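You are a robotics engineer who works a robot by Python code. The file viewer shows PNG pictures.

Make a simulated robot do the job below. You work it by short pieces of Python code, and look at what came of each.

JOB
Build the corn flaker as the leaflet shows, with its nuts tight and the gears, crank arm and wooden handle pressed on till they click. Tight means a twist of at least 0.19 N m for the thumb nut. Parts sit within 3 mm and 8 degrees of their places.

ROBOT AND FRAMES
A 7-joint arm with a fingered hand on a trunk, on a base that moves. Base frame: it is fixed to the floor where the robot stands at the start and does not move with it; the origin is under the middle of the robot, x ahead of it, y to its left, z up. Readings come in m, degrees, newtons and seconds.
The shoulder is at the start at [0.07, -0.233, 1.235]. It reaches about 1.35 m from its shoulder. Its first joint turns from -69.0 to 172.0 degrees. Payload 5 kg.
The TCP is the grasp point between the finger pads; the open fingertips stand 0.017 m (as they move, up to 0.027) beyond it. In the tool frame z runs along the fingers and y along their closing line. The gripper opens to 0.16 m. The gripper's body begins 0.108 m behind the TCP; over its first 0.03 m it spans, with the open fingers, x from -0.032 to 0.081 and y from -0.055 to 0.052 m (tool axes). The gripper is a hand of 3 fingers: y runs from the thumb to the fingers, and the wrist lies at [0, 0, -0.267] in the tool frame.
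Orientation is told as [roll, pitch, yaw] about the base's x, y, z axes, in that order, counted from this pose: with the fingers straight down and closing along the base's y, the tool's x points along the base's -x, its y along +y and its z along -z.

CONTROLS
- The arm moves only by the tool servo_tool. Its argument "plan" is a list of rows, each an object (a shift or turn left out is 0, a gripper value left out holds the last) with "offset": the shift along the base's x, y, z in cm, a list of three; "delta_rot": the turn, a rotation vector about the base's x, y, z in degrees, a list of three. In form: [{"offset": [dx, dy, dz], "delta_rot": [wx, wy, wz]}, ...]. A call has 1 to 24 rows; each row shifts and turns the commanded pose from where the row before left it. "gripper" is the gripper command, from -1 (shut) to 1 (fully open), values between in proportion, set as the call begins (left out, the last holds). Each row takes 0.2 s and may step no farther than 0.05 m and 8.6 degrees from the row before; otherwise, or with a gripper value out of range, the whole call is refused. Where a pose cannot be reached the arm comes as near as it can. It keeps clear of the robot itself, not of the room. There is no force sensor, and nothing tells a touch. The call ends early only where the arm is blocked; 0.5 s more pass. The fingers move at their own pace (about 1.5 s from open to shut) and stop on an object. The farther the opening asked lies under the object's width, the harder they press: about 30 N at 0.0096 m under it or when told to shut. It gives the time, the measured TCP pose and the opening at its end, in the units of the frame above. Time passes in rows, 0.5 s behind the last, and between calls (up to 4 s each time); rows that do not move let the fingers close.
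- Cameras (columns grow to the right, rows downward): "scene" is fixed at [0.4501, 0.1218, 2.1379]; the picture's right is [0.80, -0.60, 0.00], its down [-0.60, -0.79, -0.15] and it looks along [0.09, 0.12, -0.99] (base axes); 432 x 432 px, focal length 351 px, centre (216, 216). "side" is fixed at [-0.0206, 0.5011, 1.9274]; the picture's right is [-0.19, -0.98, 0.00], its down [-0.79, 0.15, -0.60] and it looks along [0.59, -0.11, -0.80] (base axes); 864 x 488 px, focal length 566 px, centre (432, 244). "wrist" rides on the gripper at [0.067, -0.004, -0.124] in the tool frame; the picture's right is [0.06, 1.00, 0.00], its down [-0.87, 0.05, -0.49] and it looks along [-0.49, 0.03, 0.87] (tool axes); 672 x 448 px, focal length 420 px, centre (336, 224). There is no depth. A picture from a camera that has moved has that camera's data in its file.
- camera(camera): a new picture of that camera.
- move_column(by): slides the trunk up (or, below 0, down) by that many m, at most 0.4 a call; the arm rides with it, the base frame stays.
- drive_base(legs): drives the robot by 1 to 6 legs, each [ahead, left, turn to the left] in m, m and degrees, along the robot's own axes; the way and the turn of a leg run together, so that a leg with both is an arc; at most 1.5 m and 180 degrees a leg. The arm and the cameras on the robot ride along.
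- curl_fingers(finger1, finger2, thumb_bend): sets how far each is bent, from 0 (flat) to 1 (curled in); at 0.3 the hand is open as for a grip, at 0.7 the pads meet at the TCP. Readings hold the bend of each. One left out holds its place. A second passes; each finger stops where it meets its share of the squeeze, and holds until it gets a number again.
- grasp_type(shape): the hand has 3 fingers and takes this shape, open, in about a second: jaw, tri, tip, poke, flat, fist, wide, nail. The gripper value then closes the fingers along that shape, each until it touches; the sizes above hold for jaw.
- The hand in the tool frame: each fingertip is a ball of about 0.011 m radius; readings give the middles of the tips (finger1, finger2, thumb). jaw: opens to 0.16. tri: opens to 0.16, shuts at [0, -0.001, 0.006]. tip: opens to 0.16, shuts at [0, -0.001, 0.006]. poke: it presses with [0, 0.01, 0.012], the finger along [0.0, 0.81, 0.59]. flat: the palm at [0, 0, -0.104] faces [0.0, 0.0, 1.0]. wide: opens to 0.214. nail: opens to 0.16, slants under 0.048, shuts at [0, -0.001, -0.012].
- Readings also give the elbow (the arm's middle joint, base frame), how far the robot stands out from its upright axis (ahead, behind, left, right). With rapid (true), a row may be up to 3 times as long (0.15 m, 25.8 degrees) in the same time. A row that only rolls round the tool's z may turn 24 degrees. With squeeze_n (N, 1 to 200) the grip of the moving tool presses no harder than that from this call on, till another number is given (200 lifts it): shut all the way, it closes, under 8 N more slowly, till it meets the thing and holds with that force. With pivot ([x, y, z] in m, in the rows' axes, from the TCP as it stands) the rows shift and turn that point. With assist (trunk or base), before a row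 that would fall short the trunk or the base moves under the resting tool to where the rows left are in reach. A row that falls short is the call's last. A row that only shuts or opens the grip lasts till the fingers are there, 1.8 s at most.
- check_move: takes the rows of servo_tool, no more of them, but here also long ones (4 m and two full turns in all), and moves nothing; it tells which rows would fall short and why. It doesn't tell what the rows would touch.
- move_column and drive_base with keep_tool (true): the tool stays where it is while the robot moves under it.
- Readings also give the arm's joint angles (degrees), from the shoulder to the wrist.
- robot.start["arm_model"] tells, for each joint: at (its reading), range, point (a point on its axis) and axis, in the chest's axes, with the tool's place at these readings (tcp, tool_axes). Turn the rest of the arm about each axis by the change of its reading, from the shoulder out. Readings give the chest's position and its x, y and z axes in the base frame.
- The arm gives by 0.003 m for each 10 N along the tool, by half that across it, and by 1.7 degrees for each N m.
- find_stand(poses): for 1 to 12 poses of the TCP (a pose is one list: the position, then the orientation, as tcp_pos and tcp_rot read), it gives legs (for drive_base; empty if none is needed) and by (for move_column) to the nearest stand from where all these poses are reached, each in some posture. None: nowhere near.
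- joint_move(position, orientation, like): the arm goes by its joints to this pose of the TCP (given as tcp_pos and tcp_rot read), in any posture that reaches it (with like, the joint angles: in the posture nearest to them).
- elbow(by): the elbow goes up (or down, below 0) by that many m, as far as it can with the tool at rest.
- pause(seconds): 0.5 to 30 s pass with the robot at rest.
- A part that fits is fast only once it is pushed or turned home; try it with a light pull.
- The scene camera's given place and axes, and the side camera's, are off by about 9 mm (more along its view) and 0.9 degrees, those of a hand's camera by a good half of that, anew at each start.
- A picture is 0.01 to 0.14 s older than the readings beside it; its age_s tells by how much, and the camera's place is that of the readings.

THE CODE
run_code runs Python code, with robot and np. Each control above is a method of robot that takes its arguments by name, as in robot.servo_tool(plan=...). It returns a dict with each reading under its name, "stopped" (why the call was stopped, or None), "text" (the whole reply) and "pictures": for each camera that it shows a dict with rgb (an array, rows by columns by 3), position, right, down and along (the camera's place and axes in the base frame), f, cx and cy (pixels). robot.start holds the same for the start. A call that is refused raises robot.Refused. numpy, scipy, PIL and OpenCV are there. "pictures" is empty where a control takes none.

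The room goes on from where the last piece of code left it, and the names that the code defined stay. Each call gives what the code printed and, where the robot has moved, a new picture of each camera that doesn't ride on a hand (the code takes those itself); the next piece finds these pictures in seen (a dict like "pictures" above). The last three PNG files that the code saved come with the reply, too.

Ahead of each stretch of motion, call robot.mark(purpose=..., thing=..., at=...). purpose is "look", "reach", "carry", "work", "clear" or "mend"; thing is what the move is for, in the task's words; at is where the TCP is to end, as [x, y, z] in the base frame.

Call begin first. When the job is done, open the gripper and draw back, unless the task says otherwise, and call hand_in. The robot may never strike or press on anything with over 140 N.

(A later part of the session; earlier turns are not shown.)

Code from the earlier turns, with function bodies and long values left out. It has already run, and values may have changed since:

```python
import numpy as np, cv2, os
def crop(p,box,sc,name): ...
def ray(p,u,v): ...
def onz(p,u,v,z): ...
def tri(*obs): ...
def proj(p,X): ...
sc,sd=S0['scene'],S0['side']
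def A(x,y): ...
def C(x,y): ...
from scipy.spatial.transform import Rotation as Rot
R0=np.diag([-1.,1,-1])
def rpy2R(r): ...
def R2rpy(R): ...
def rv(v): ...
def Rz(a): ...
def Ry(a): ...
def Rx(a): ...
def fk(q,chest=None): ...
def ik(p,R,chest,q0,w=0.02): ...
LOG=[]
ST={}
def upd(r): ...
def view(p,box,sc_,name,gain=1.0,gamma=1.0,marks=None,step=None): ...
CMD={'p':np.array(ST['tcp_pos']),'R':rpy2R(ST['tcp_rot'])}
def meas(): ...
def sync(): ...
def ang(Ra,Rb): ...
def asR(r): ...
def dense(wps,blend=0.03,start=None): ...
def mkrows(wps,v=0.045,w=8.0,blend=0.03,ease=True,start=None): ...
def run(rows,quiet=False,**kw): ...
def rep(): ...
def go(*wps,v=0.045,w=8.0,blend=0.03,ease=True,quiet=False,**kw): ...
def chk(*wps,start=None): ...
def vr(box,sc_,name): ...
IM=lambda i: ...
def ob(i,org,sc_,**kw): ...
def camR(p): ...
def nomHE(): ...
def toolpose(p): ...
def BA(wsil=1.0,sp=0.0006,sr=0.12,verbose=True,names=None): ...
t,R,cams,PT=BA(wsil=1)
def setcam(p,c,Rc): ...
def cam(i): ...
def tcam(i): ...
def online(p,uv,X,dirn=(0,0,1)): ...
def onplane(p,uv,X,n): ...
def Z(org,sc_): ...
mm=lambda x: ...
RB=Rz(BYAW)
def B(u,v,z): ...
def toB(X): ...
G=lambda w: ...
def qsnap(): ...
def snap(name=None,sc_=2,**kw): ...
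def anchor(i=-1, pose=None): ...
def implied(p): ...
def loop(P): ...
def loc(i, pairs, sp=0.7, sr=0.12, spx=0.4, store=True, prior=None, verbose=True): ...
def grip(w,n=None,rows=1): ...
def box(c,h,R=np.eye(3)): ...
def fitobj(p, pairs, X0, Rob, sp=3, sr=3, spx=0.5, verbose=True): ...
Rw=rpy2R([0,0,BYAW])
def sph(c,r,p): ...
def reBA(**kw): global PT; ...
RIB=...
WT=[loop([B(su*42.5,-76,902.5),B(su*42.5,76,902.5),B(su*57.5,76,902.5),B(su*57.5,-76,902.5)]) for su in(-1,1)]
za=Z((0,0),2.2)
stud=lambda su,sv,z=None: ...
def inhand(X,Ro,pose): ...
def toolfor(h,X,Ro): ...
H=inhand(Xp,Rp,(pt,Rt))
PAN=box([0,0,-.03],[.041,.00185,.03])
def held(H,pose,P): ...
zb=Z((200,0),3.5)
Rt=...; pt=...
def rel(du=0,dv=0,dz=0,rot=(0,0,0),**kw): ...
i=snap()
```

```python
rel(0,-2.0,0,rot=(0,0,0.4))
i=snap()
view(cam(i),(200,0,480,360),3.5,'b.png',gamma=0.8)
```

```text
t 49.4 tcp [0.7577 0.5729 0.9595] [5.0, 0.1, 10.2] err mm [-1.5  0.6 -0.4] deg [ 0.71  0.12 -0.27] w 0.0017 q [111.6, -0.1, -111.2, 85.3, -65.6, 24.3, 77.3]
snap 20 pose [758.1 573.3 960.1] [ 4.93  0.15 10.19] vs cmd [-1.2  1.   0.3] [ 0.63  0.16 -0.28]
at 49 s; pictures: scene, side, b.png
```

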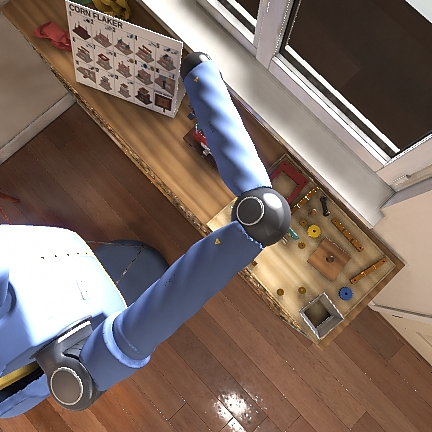

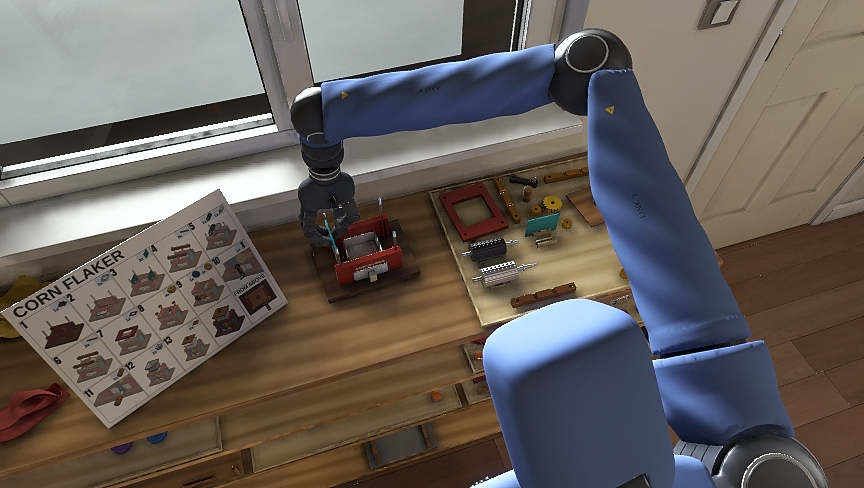

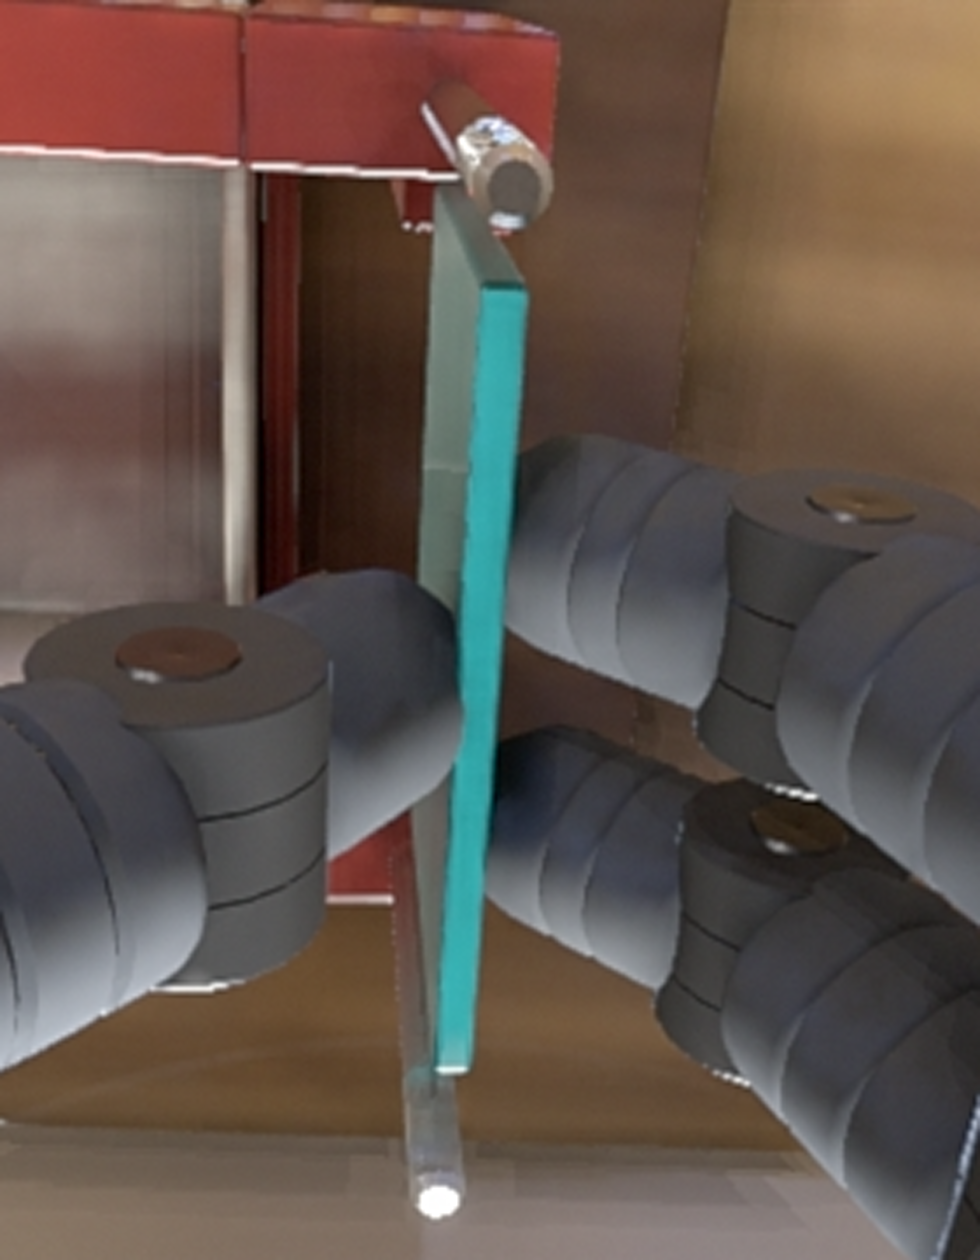

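```python
robot.mark(purpose='carry',thing='side panel',at=toolfor(H,B(0,66,900.4),RB)[0].tolist())
def zerr(): return (ST['tcp_pos'][2]-CMD['p'][2])*1000
rel(0,0,-6)
if zerr()<2:
    rel(0,0,-20,v=0.012)
i=snap()
view(cam(i),(200,0,480,360),3.5,'b.png',gamma=0.8)
```

```text
t 50.0 tcp [0.7582 0.5745 0.9536] [5.0, 0.2, 10.2] err mm [-1.   2.2 -0.3] deg [ 0.69  0.22 -0.27] w 0.0017 q [111.2, -0.1, -111.3, 85.2, -65.4, 24.0, 77.2]
t 50.8 tcp [0.7589 0.5734 0.9338] [4.8, 0.2, 10.1] err mm [-0.3  1.1 -0.1] deg [ 0.5   0.19 -0.37] w 0.0016 q [110.5, -0.4, -112.6, 85.4, -63.9, 23.3, 77.7]
snap 21 pose [758.7 573.7 933.9] [ 4.82  0.2  10.12] vs cmd [-0.5  1.5  0. ] [ 0.52  0.19 -0.35]
at 51 s; pictures: scene, side, b.png
```

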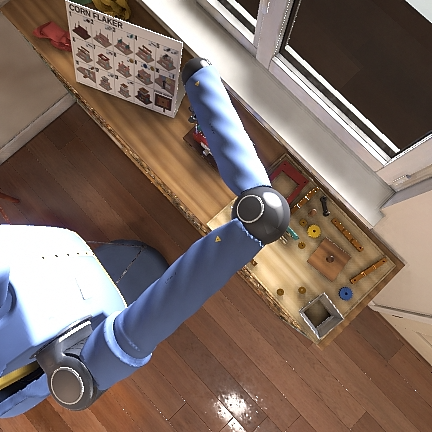

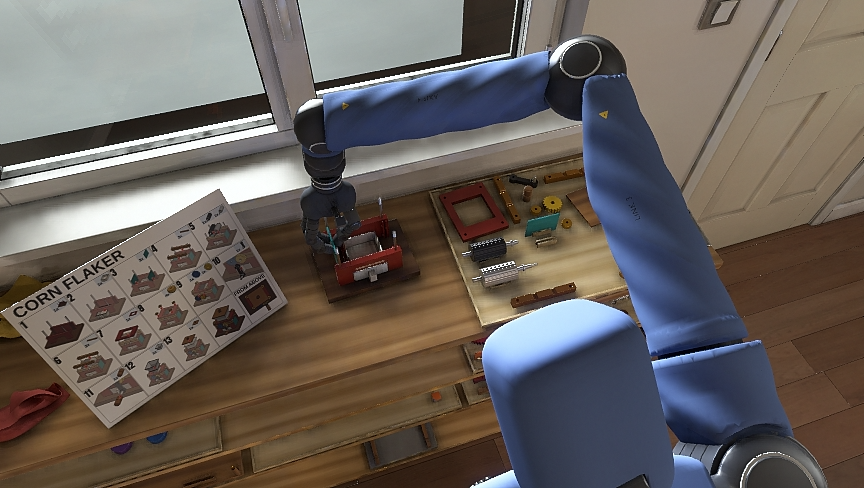

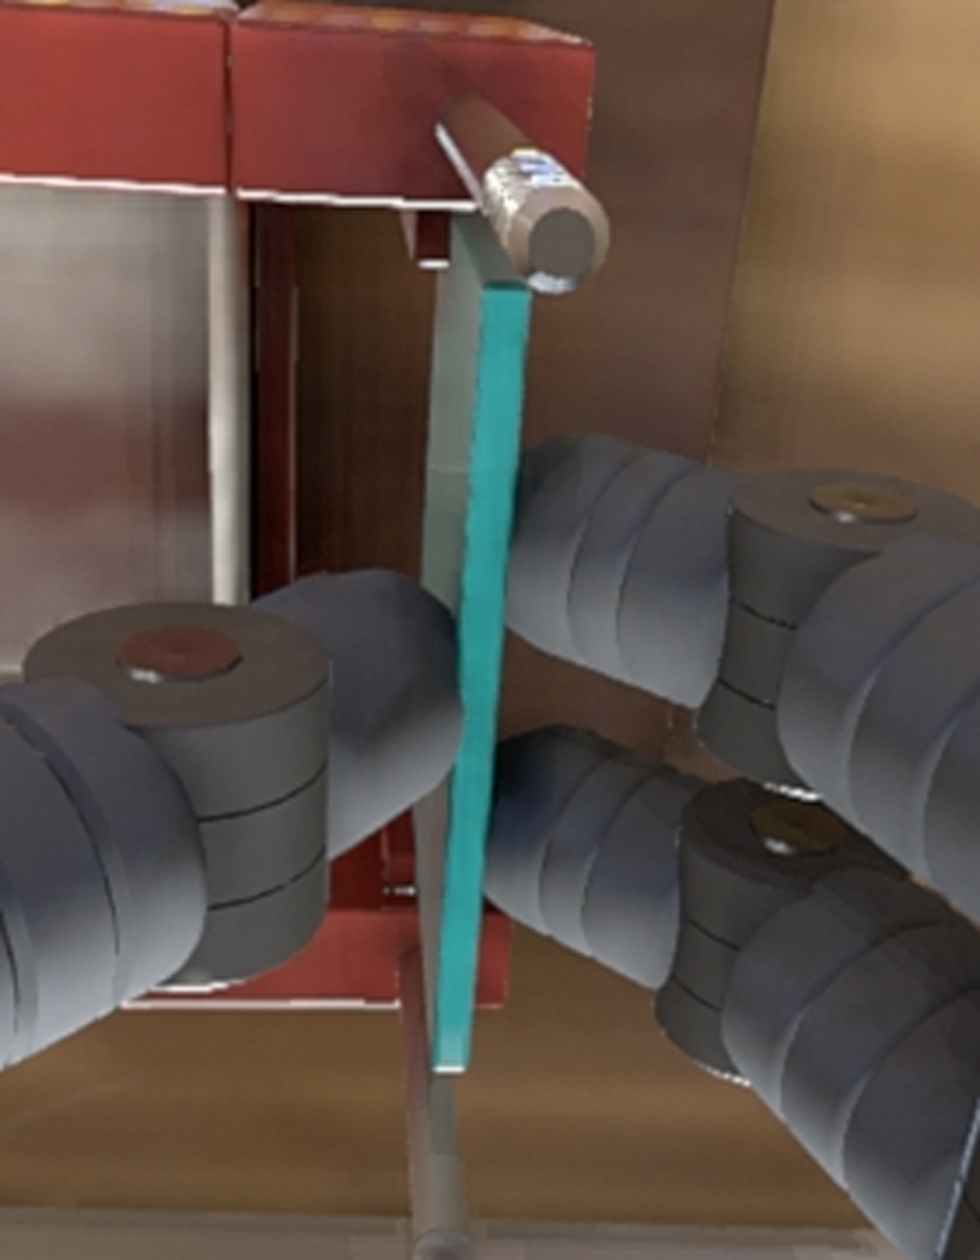

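```python
rel(0,0.3,-34.5,v=0.015)
i=snap()
view(cam(i),(0,0,672,448),2,'b.png',gamma=0.8,marks=RIB)
anchor(i)
robot.mark(purpose='clear',thing='side panel',at=B(0,60,1000).tolist())
grip(.014)
p2=np.array([.7700,.0792,.8895]);Y2=96.05
go((B(-1,64,940),Rw),(B(-1,40,1005),Rw),quiet=True,ease=False)
robot.mark(purpose='reach',thing='side panel',at=p2.tolist())
go((B(0,-120,1010),30),(p2+[0,0,.08],Y2),(p2+[0,0,.025],Y2))
i=snap()
view(cam(i),(0,0,672,448),2.2,'a.png',marks=[PT[k] for k in('p2r','p2l','nutB','nutC','yellow','plNR','plNL','barM_n')])
```

```text
t 52.0 tcp [0.7582 0.5738 0.8993] [4.8, 0.3, 10.2] err mm [-1.   1.3 -0.1] deg [ 0.48  0.29 -0.27] w 0.0016 q [108.0, -0.8, -113.4, 85.0, -63.0, 21.0, 77.6]
snap 22 pose [758.6 573.9 899.7] [ 4.85  0.22 10.21] vs cmd [-0.6  1.3  0.3] [ 0.54  0.22 -0.26]
t 53.0 tcp [0.7582 0.5738 0.8996] [4.8, 0.2, 10.2] err mm [-0.4 -0.1 -0.1] deg [-0.04 -0.03 -0.01] w 0.0136 q [108.0, -0.8, -113.4, 85.0, -63.0, 21.0, 77.6]
tips [[14.4, 17.1, 5.8], [-14.8, 17.2, 5.8], [-0.9, -18.4, 3.9]] [0.67, 0.67, 0.66]
t 57.4 tcp [0.7683 0.0793 0.9158] [-0.2, -0.2, 96.2] err mm [-1.7  0.1  1.3] deg [ 0.22 -0.18  0.15] w 0.0139 q [117.4, 39.3, -126.3, 104.7, -67.1, 15.4, -34.2]
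snap 23 pose [769.1  79.3 915.6] [-0.23 -0.19 96.19] vs cmd [-0.9  0.1  1.1] [ 0.22 -0.21  0.14]
at 57 s; pictures: scene, side, b.png, a.png
```

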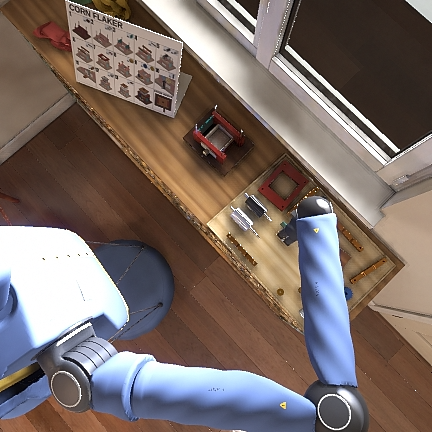

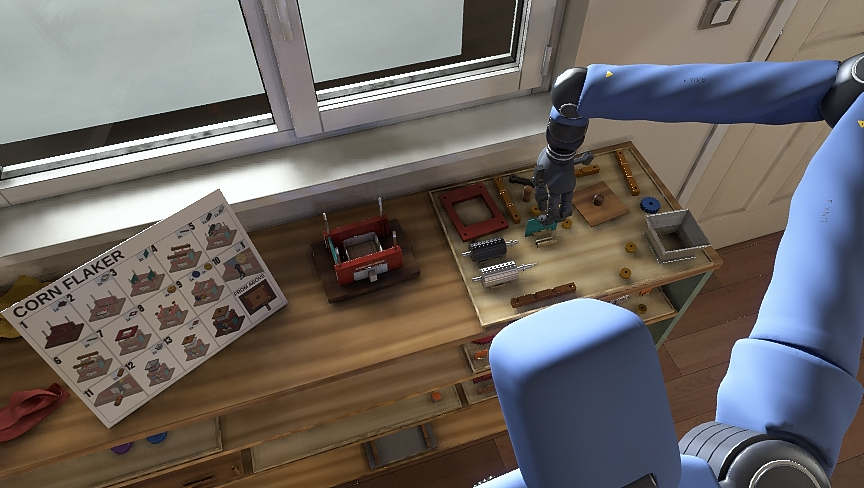

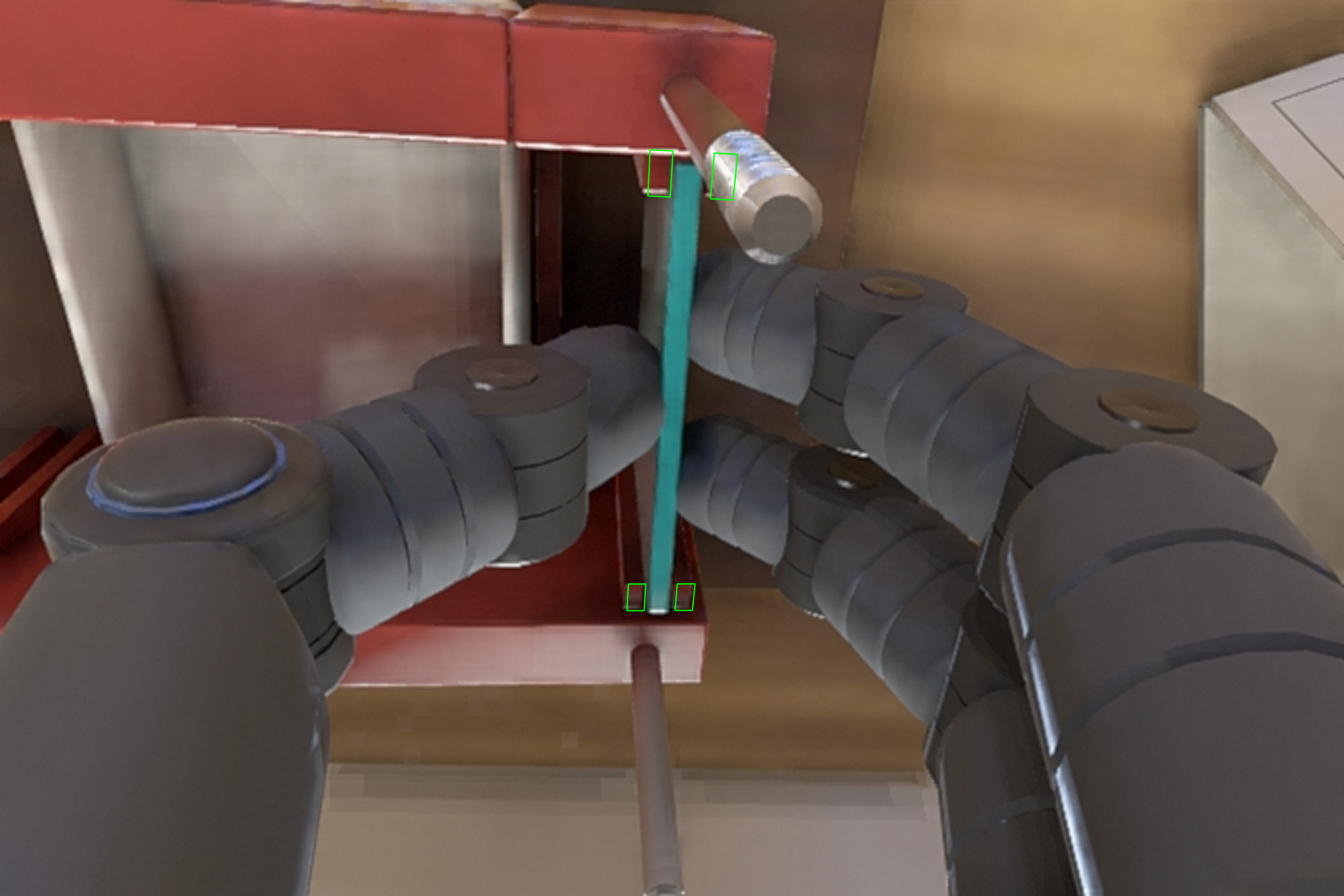

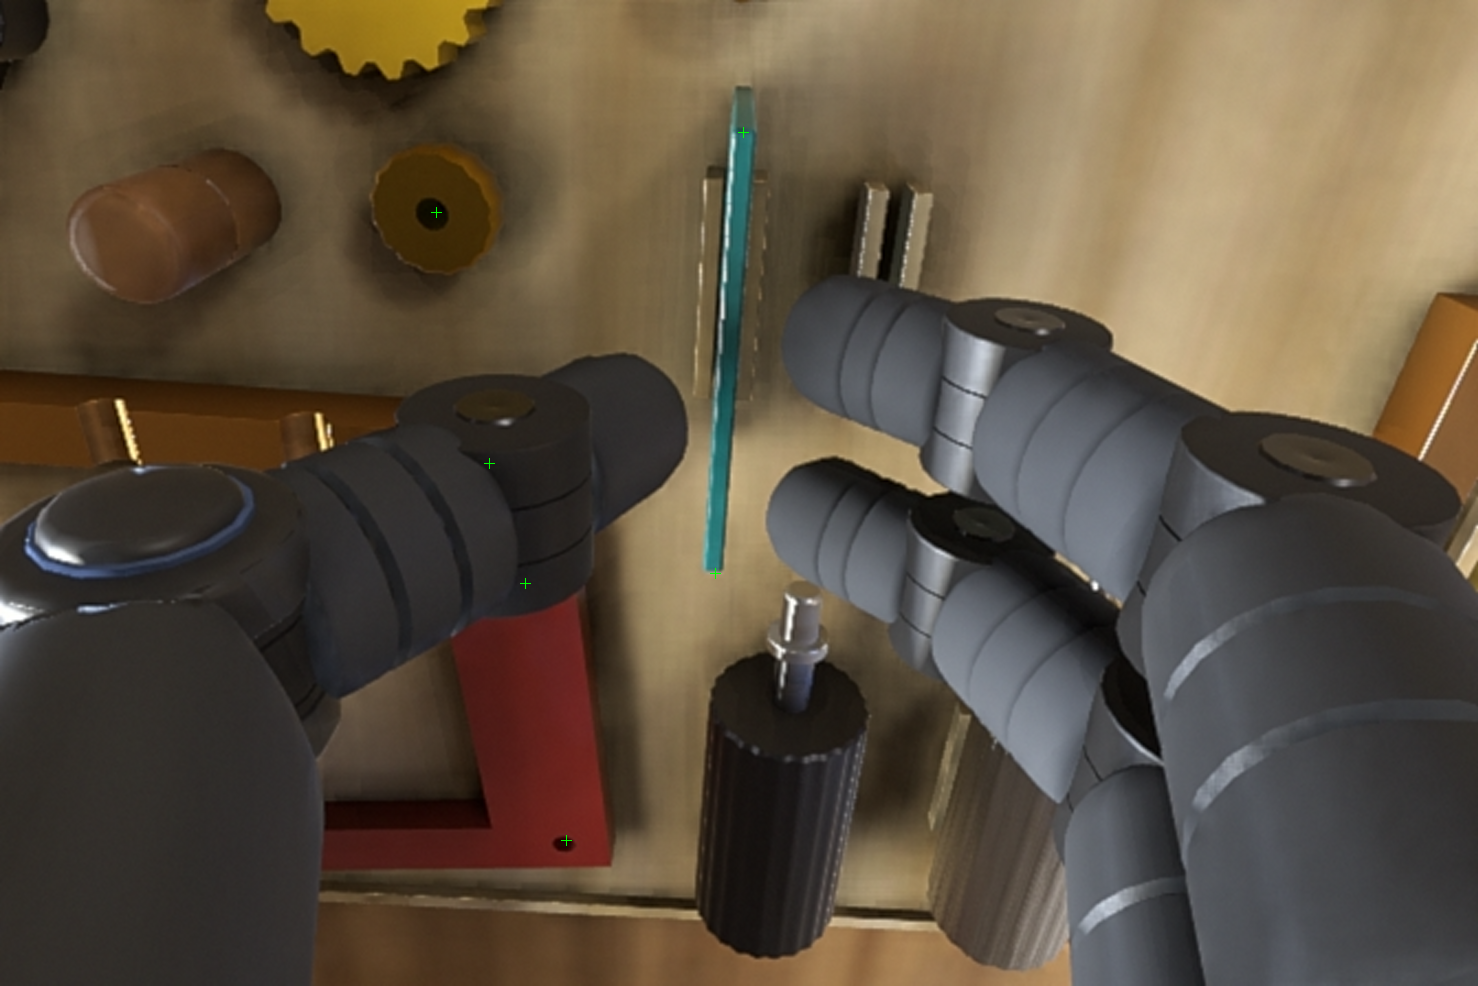

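```python
anchor(23)
go((p2+[0,0,-.002],Y2),v=0.02)
grip(0,18)
i=snap();anchor(i)
c=CMD['p'].copy()
robot.mark(purpose='carry',thing='side panel',at=B(0,-66,899).tolist())
go((c+[0,0,.03],CMD['R']),v=0.02,quiet=True,ease=False)
Rq=RB@Rx(4.5)@R0
go((c+[0,0.01,.12],90),(B(0,-180,1045),20),(B(0,-66,1045),Rq),(B(0,-66,966),Rq),blend=0.03)
i=snap()
view(cam(i),(0,0,672,448),2.2,'a.png',marks=RIB+WT)
view(cam(i),(200,0,480,360),3.5,'b.png',gamma=0.8)
```

```text
t 58.4 tcp [0.7702 0.0807 0.887 ] [-0.2, -0.2, 96.0] err mm [ 0.2  1.5 -0.5] deg [ 0.22 -0.18 -0.05] w 0.0139 q [115.2, 39.0, -126.5, 104.1, -65.9, 13.6, -34.2]
t 60.1 tcp [0.7706 0.081  0.8893] [0.4, 0.0, 96.1] err mm [0.6 1.8 1.8] deg [-0.04  0.4   0.05] w 0.0016 q [115.2, 38.7, -126.5, 103.8, -66.3, 14.0, -34.3]
tips [[15.4, 8.7, 5.6], [-14.2, 8.7, 5.4], [0.7, -12.4, 4.2]] [0.7, 0.71, 0.69]
snap 24 pose [771.2  80.7 889.1] [ 0.33  0.06 96.18] vs cmd [1.2 1.5 1.6] [-0.1   0.32  0.13]
t 65.3 tcp [0.7828 0.4422 0.9651] [4.5, 0.1, 10.2] err mm [-0.8 -3.9 -0.9] deg [-0.02  0.1   0.06] w 0.0016 q [113.2, 11.2, -113.6, 92.3, -65.8, 23.3, 71.8]
snap 25 pose [782.3 442.5 965.1] [ 4.46  0.13 10.21] vs cmd [-1.3 -3.6 -0.9] [-0.07  0.12  0.07]
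at 65 s; pictures: scene, side, a.png, b.png
```

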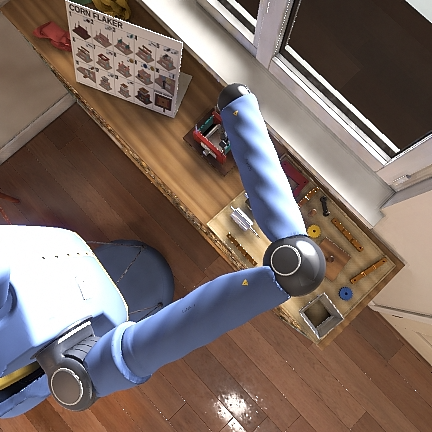

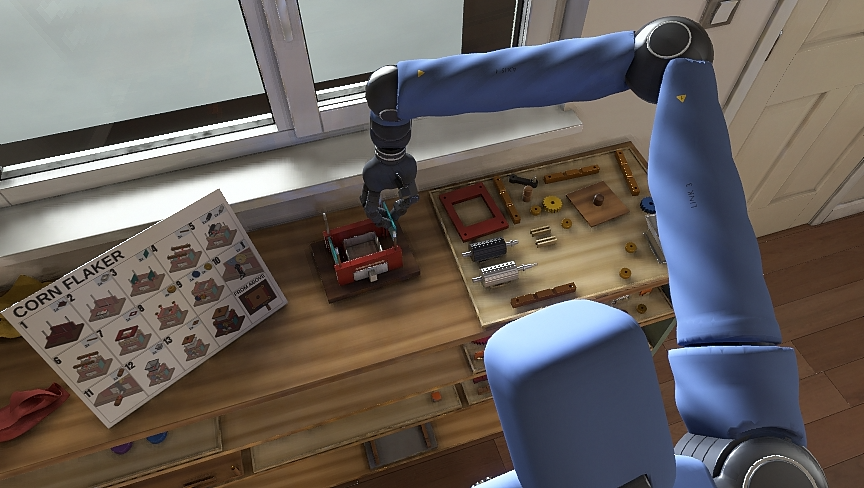

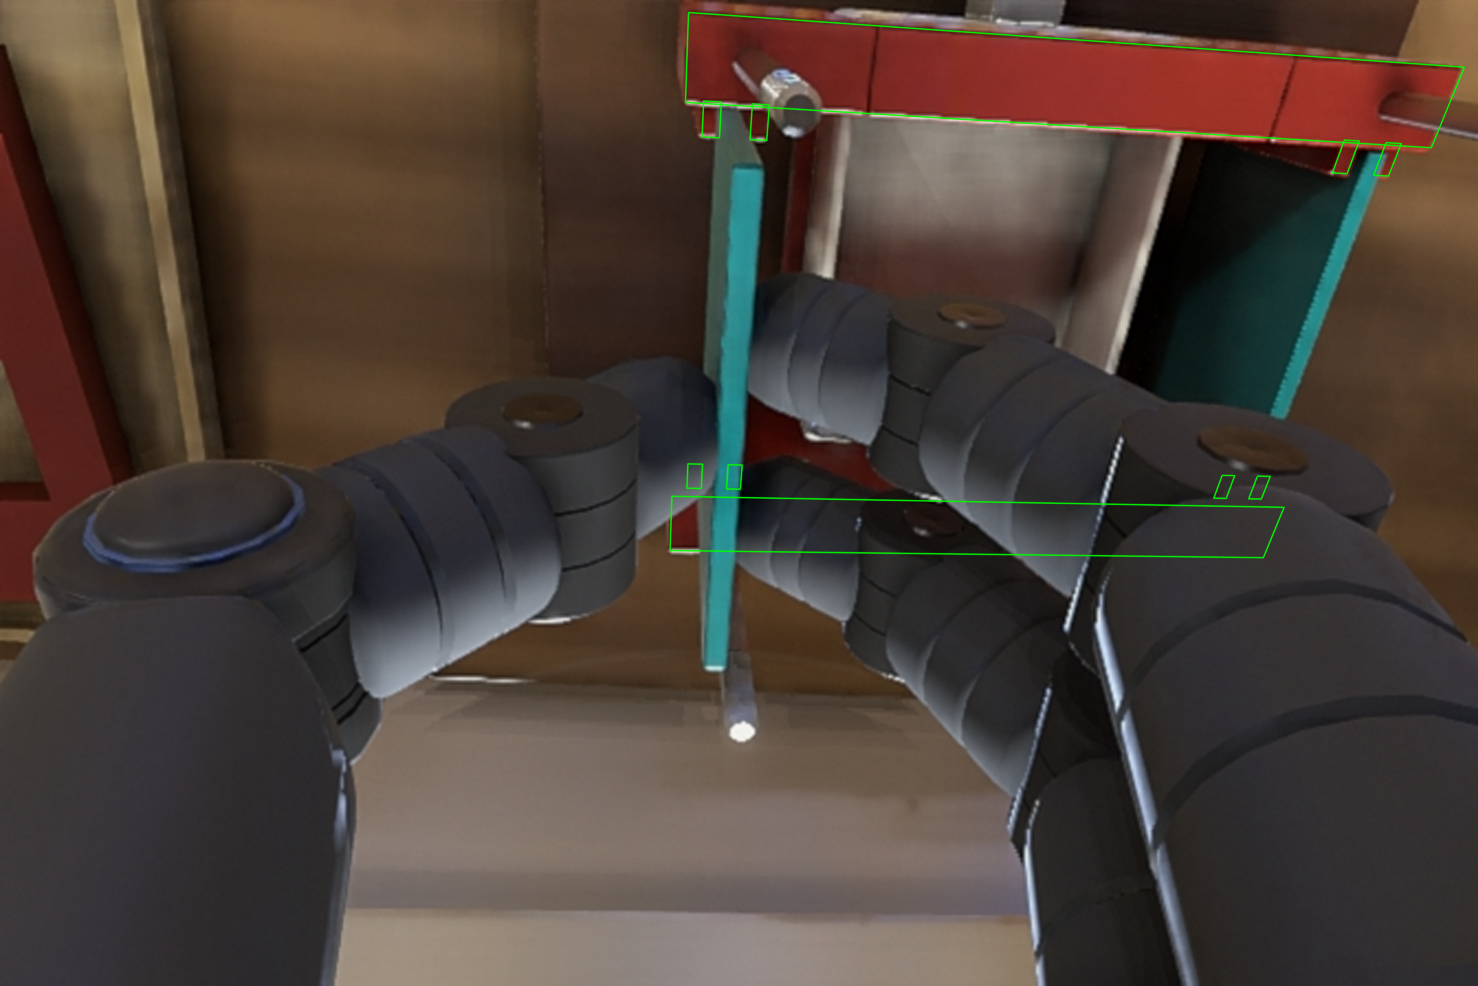

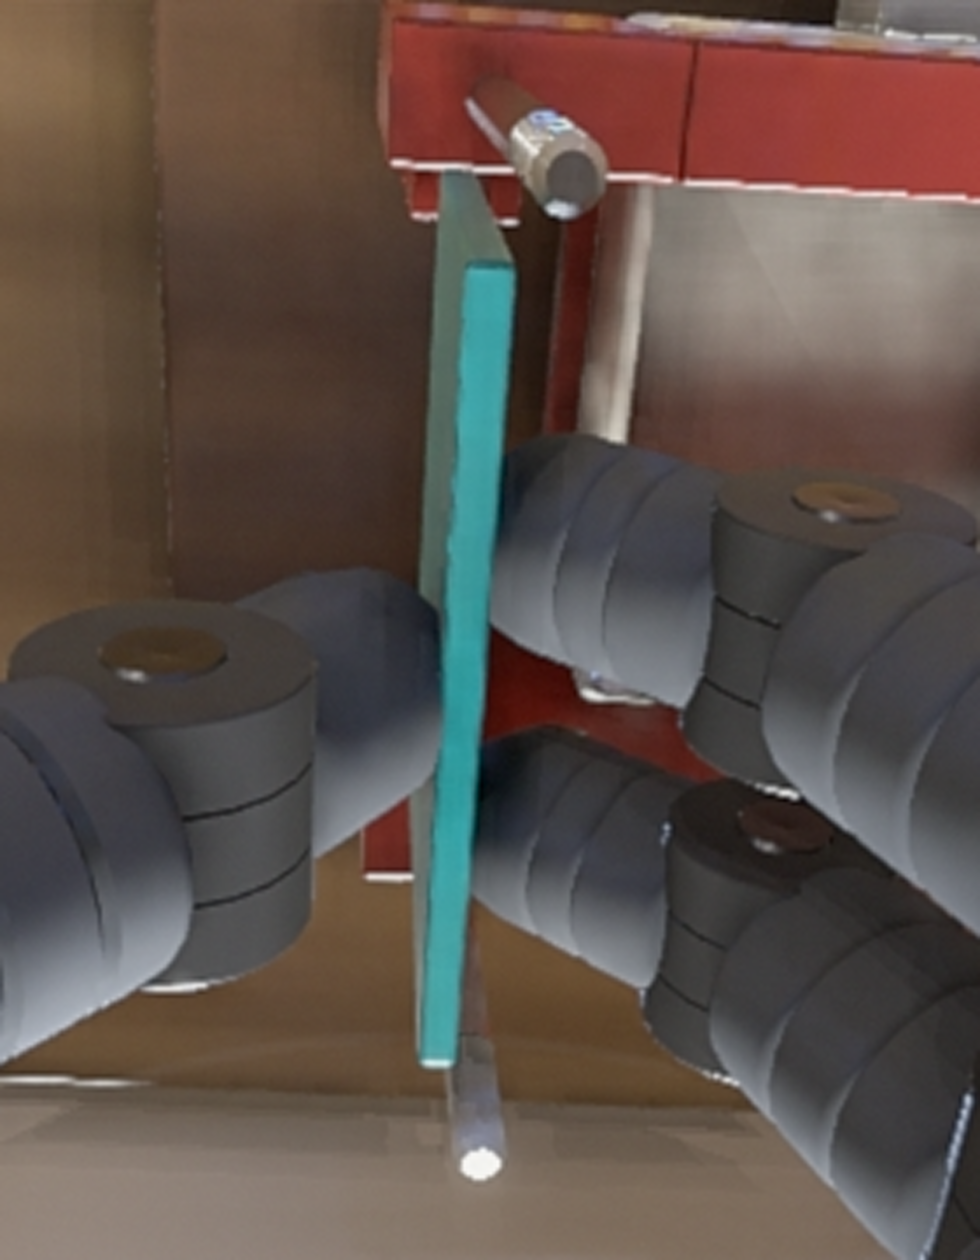

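```python
zb=Z((200,0),3.5)
pt,Rt=loc(25,[(stud(-1,-1),zb(571,177)),(stud(1,-1),zb(481,1162)),(B(-42.4,-76,902.5),zb(390,165)),(B(-42.4,-41,902.5),zb(683,183)),(B(-57.5,-41,902.5),zb(695,43)),(B(-42.4,41,902.5),za(1270,141)),(B(57.5,-76,902.5),zb(365,880))])
Xp,Rp=fitobj(cam(25),[((-41,-1.85,0),zb(468,263)),((-41,1.85,0),zb(514,265)),((41,-1.85,0),zb(420,1066)),((41,1.85,0),zb(454,1067)),((-41,-1.85,-60),zb(443,168))],pt+RB@[0,0,.001],RB,sp=np.array([3,3,1]),sr=np.array([6,1,3]))
print(toB(pt),toB(Xp),Rot.from_matrix(RB.T@Rp).as_rotvec(degrees=True),[toB(Xp+Rp@[u,0,-.06]) for u in(-.041,.041)])
print([toB(onz(cam(25),*zb(*xy),.8985)) for xy in[(411,219),(519,224)]])
H=inhand(Xp,Rp,(pt,Rt))
anchor(pose=(pt,Rt))
go(toolfor(H,B(0,-66,962),RB),v=0.01,w=3)
i=snap()
view(cam(i),(200,0,480,360),3.5,'b.png',gamma=0.8)
```

```text
loc 25 corr [-0.05  0.12 -0.72  0.05  0.12  0.06] res [[-0.1, 0.1], [0.0, -0.4], [-0.2, 0.2], [-0.5, 0.2], [1.1, 0.0], [0.3, -0.3], [-0.2, -0.1]]
fit corr [-0.   -0.55  1.78  1.55  0.22  0.05] res [[-0.0, -0.1], [0.0, 0.1], [-0.1, -0.1], [0.1, -0.2], [-0.0, 0.1]]
[ -1.9 -69.2 964.3] [ -2.  -69.7 967.1] [ 1.5651 -0.0528  0.0532] [array([-43. , -68.1, 907.1]), array([ 39. , -68. , 907.2])]
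[array([-36.1, -73. , 898.5]), array([-36.2, -59.7, 898.5])]
t 66.0 tcp [0.7841 0.4457 0.9584] [2.7, 0.4, 9.7] err mm [ 0.5 -0.9 -0.8] deg [-0.27  0.06 -0.51] w 0.0016 q [113.1, 9.5, -114.2, 91.1, -66.7, 23.2, 72.1]
snap 26 pose [784.3 446.2 958.5] [2.69 0.31 9.75] vs cmd [ 0.7 -0.3 -0.7] [-0.27 -0.03 -0.46]
at 66 s; pictures: scene, side, b.png
```

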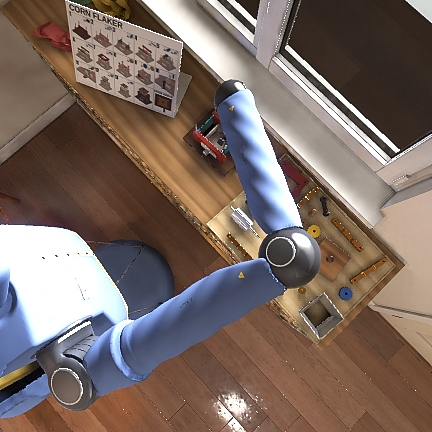

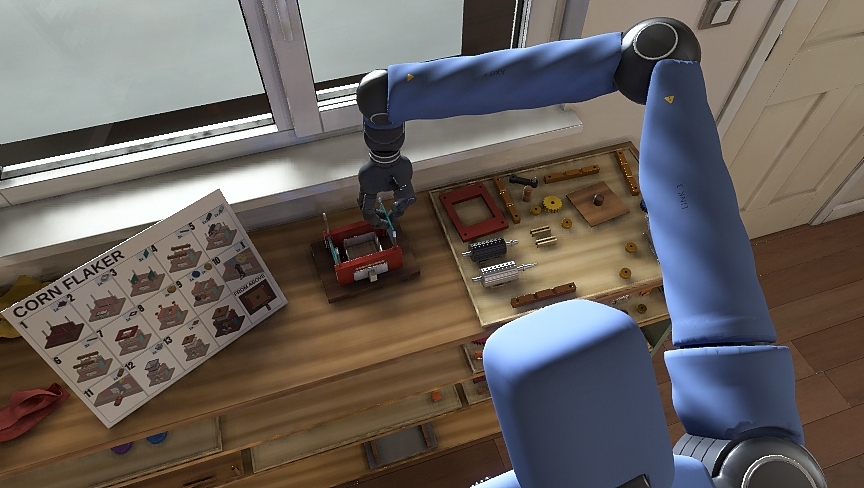

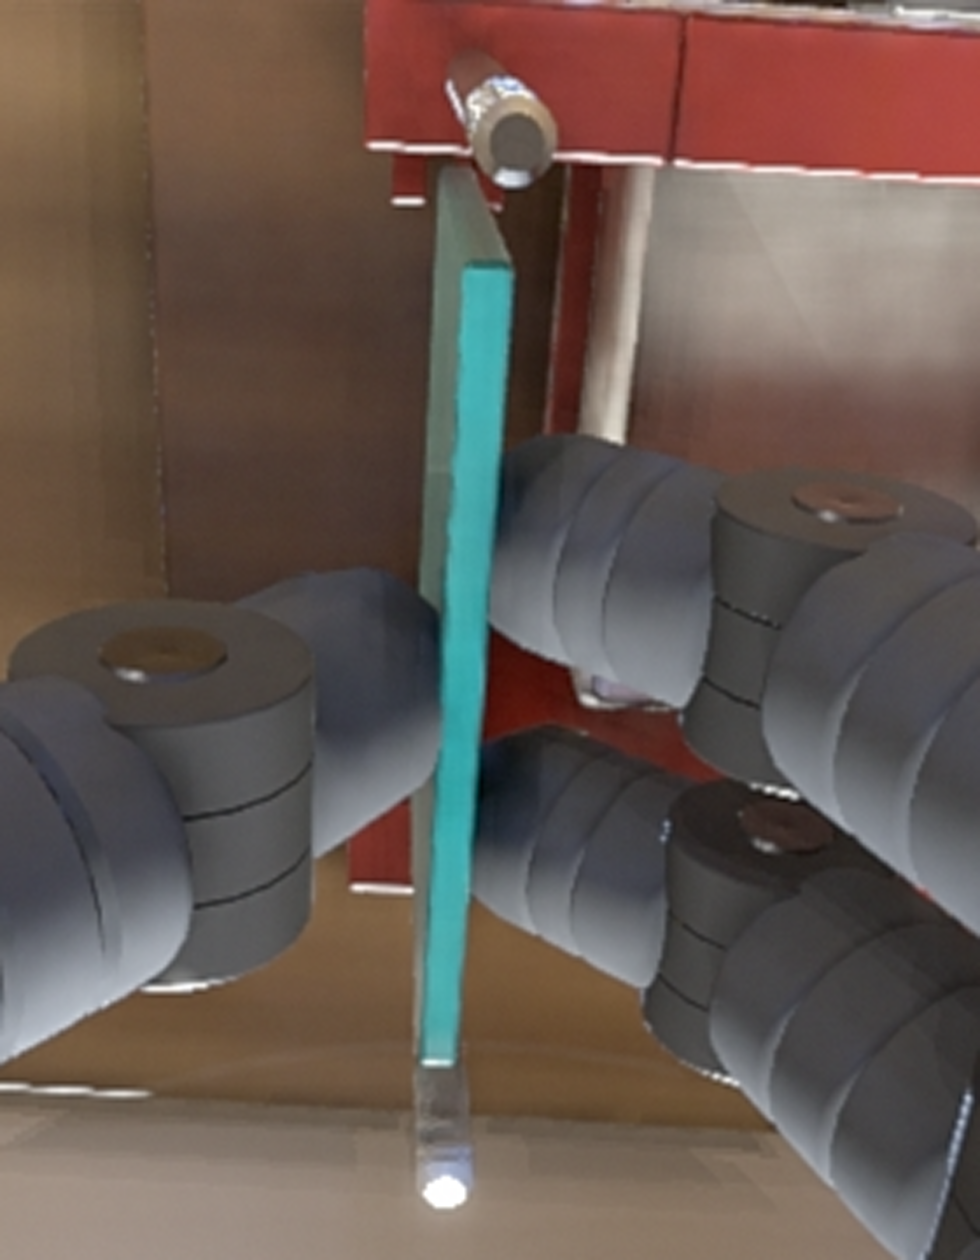

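```python
rel(-0.3,-1.0,-1,rot=(0,0,0.3),quiet=True)
z0_=zerr()
rel(0,0,-5)
if zerr()-z0_<1.5:
    rel(0,0,-56,v=0.015)
i=snap()
view(cam(i),(0,0,672,448),2,'b.png',gamma=0.8)
```

```text
t 67.0 tcp [0.7844 0.4475 0.951 ] [2.9, 0.3, 10.3] err mm [ 0.9  2.  -2.2] deg [-0.06 -0.01 -0.21] w 0.0016 q [113.1, 9.3, -115.2, 91.1, -65.5, 23.2, 71.8]
t 68.3 tcp [0.7834 0.4457 0.8959] [3.0, 0.2, 10.3] err mm [-0.1  0.2 -1.3] deg [ 0.06 -0.09 -0.21] w 0.0019 q [109.2, 9.1, -116.1, 90.9, -64.1, 19.5, 71.9]
snap 27 pose [783.8 446.1 897.2] [ 2.94  0.22 10.3 ] vs cmd [ 0.3  0.6 -0. ] [-0.01 -0.07 -0.22]
at 68 s; pictures: scene, side, b.png
```

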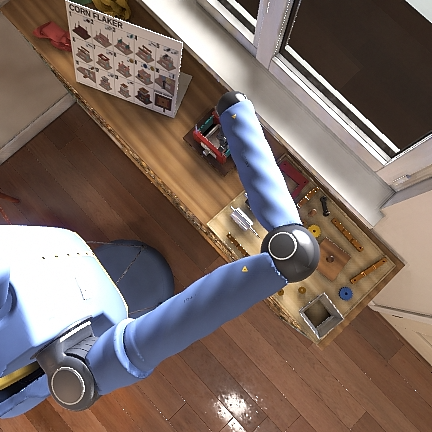

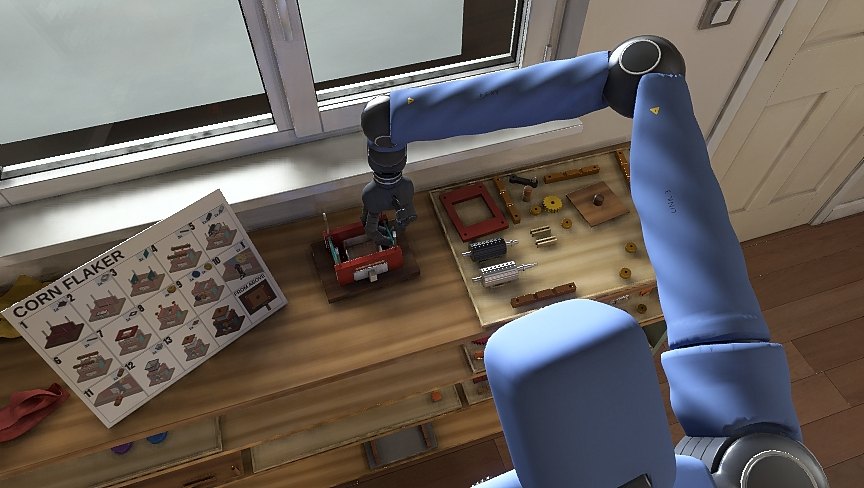

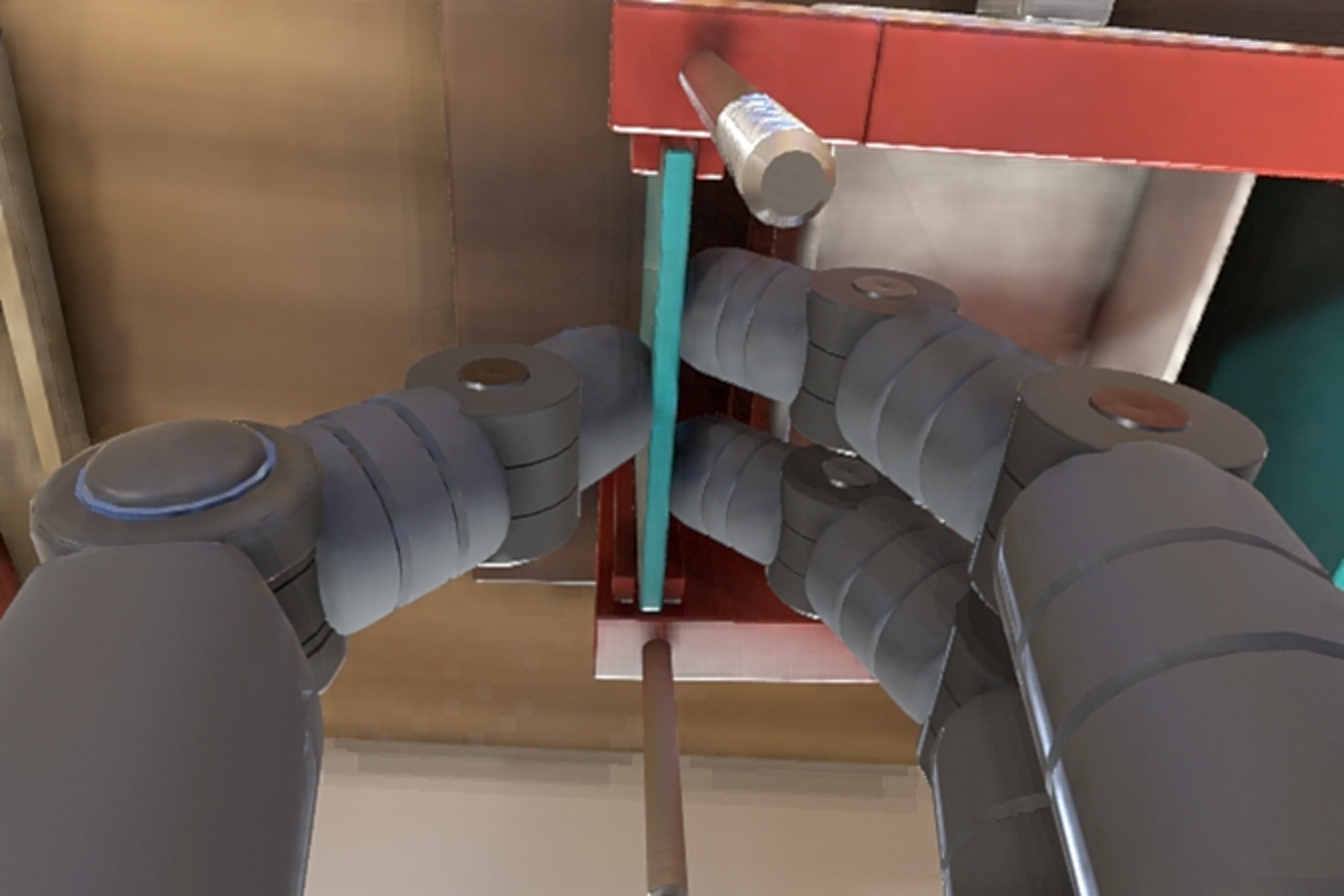

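```python
ob(23,(0,0),2.2,nutC=(432,214),plNL=(563,844),p2r=(742,132),p2l=(713,571))
view(cam(0),(380,230,560,350),8,'a.png',gamma=0.7)
view(cam(1),(150,220,440,370),5,'b.png',gamma=0.7)
view(cam(0),(100,200,400,448),4,'c.png',gamma=0.7)
print('sill corner',tri((sd,582,125),(sc,372,228)))
# sill front edge from two wrist views: intersect the planes of the image lines
def lineplane(p,a,b):
    o,d1=ray(p,*a);o,d2=ray(p,*b);n=np.cross(d1,d2);return n/np.linalg.norm(n),o
for z in(.90,.92,.94,.96):
    print(z,mm(onz(cam(0),560/2,838/2,z)),mm(onz(cam(0),1110/2,812/2,z)),mm(onz(cam(4),880/2,790/2,z)),mm(onz(cam(4),1050/2,578/2,z)))
print('table back edge',mm(onz(cam(0),400/2,700/2,.825)),mm(onz(cam(2),700/2,686/2,.825)),'front edge',mm(onz(cam(4),105/2,100/2,.825)),mm(onz(cam(4),97/2,280/2,.825)))
print('tray rim',[mm(onz(cam(i),x/2,y/2,.836)) for i,x,y in[(0,265,680),(1,868,710),(5,380,100),(5,495,850),(1,940,10)]])
```

```text
sill corner (array([ 0.9492, -0.0721,  0.9845]), [0.013, 0.013])
0.9 [1047.3  -72.6  900. ] [1007.   218.1  900. ] [946.4 359.3 900. ] [930.8 499.8 900. ]
0.92 [1019.3  -70.5  920. ] [981.8 200.5 920. ] [927.9 377.8 920. ] [913.5 508.1 920. ]
0.94 [991.4 -68.3 940. ] [956.6 182.8 940. ] [909.5 396.3 940. ] [896.1 516.5 940. ]
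0.96 [963.4 -66.1 960. ] [931.4 165.1 960. ] [891.  414.8 960. ] [878.8 524.8 960. ]
table back edge [1028.9 -177.6  825. ] [936.4 573.8 825. ] front edge [515.7 469.8 825. ] [526.6 392.9 825. ]
tray rim [array([1006.3, -249.6,  836. ]), array([949.8, 321.4, 836. ]), array([565.3, 118.6, 836. ]), array([ 598., -231.,  836.]), array([600.7, 283.6, 836. ])]
at 68 s; pictures: a.png, b.png, c.png
```

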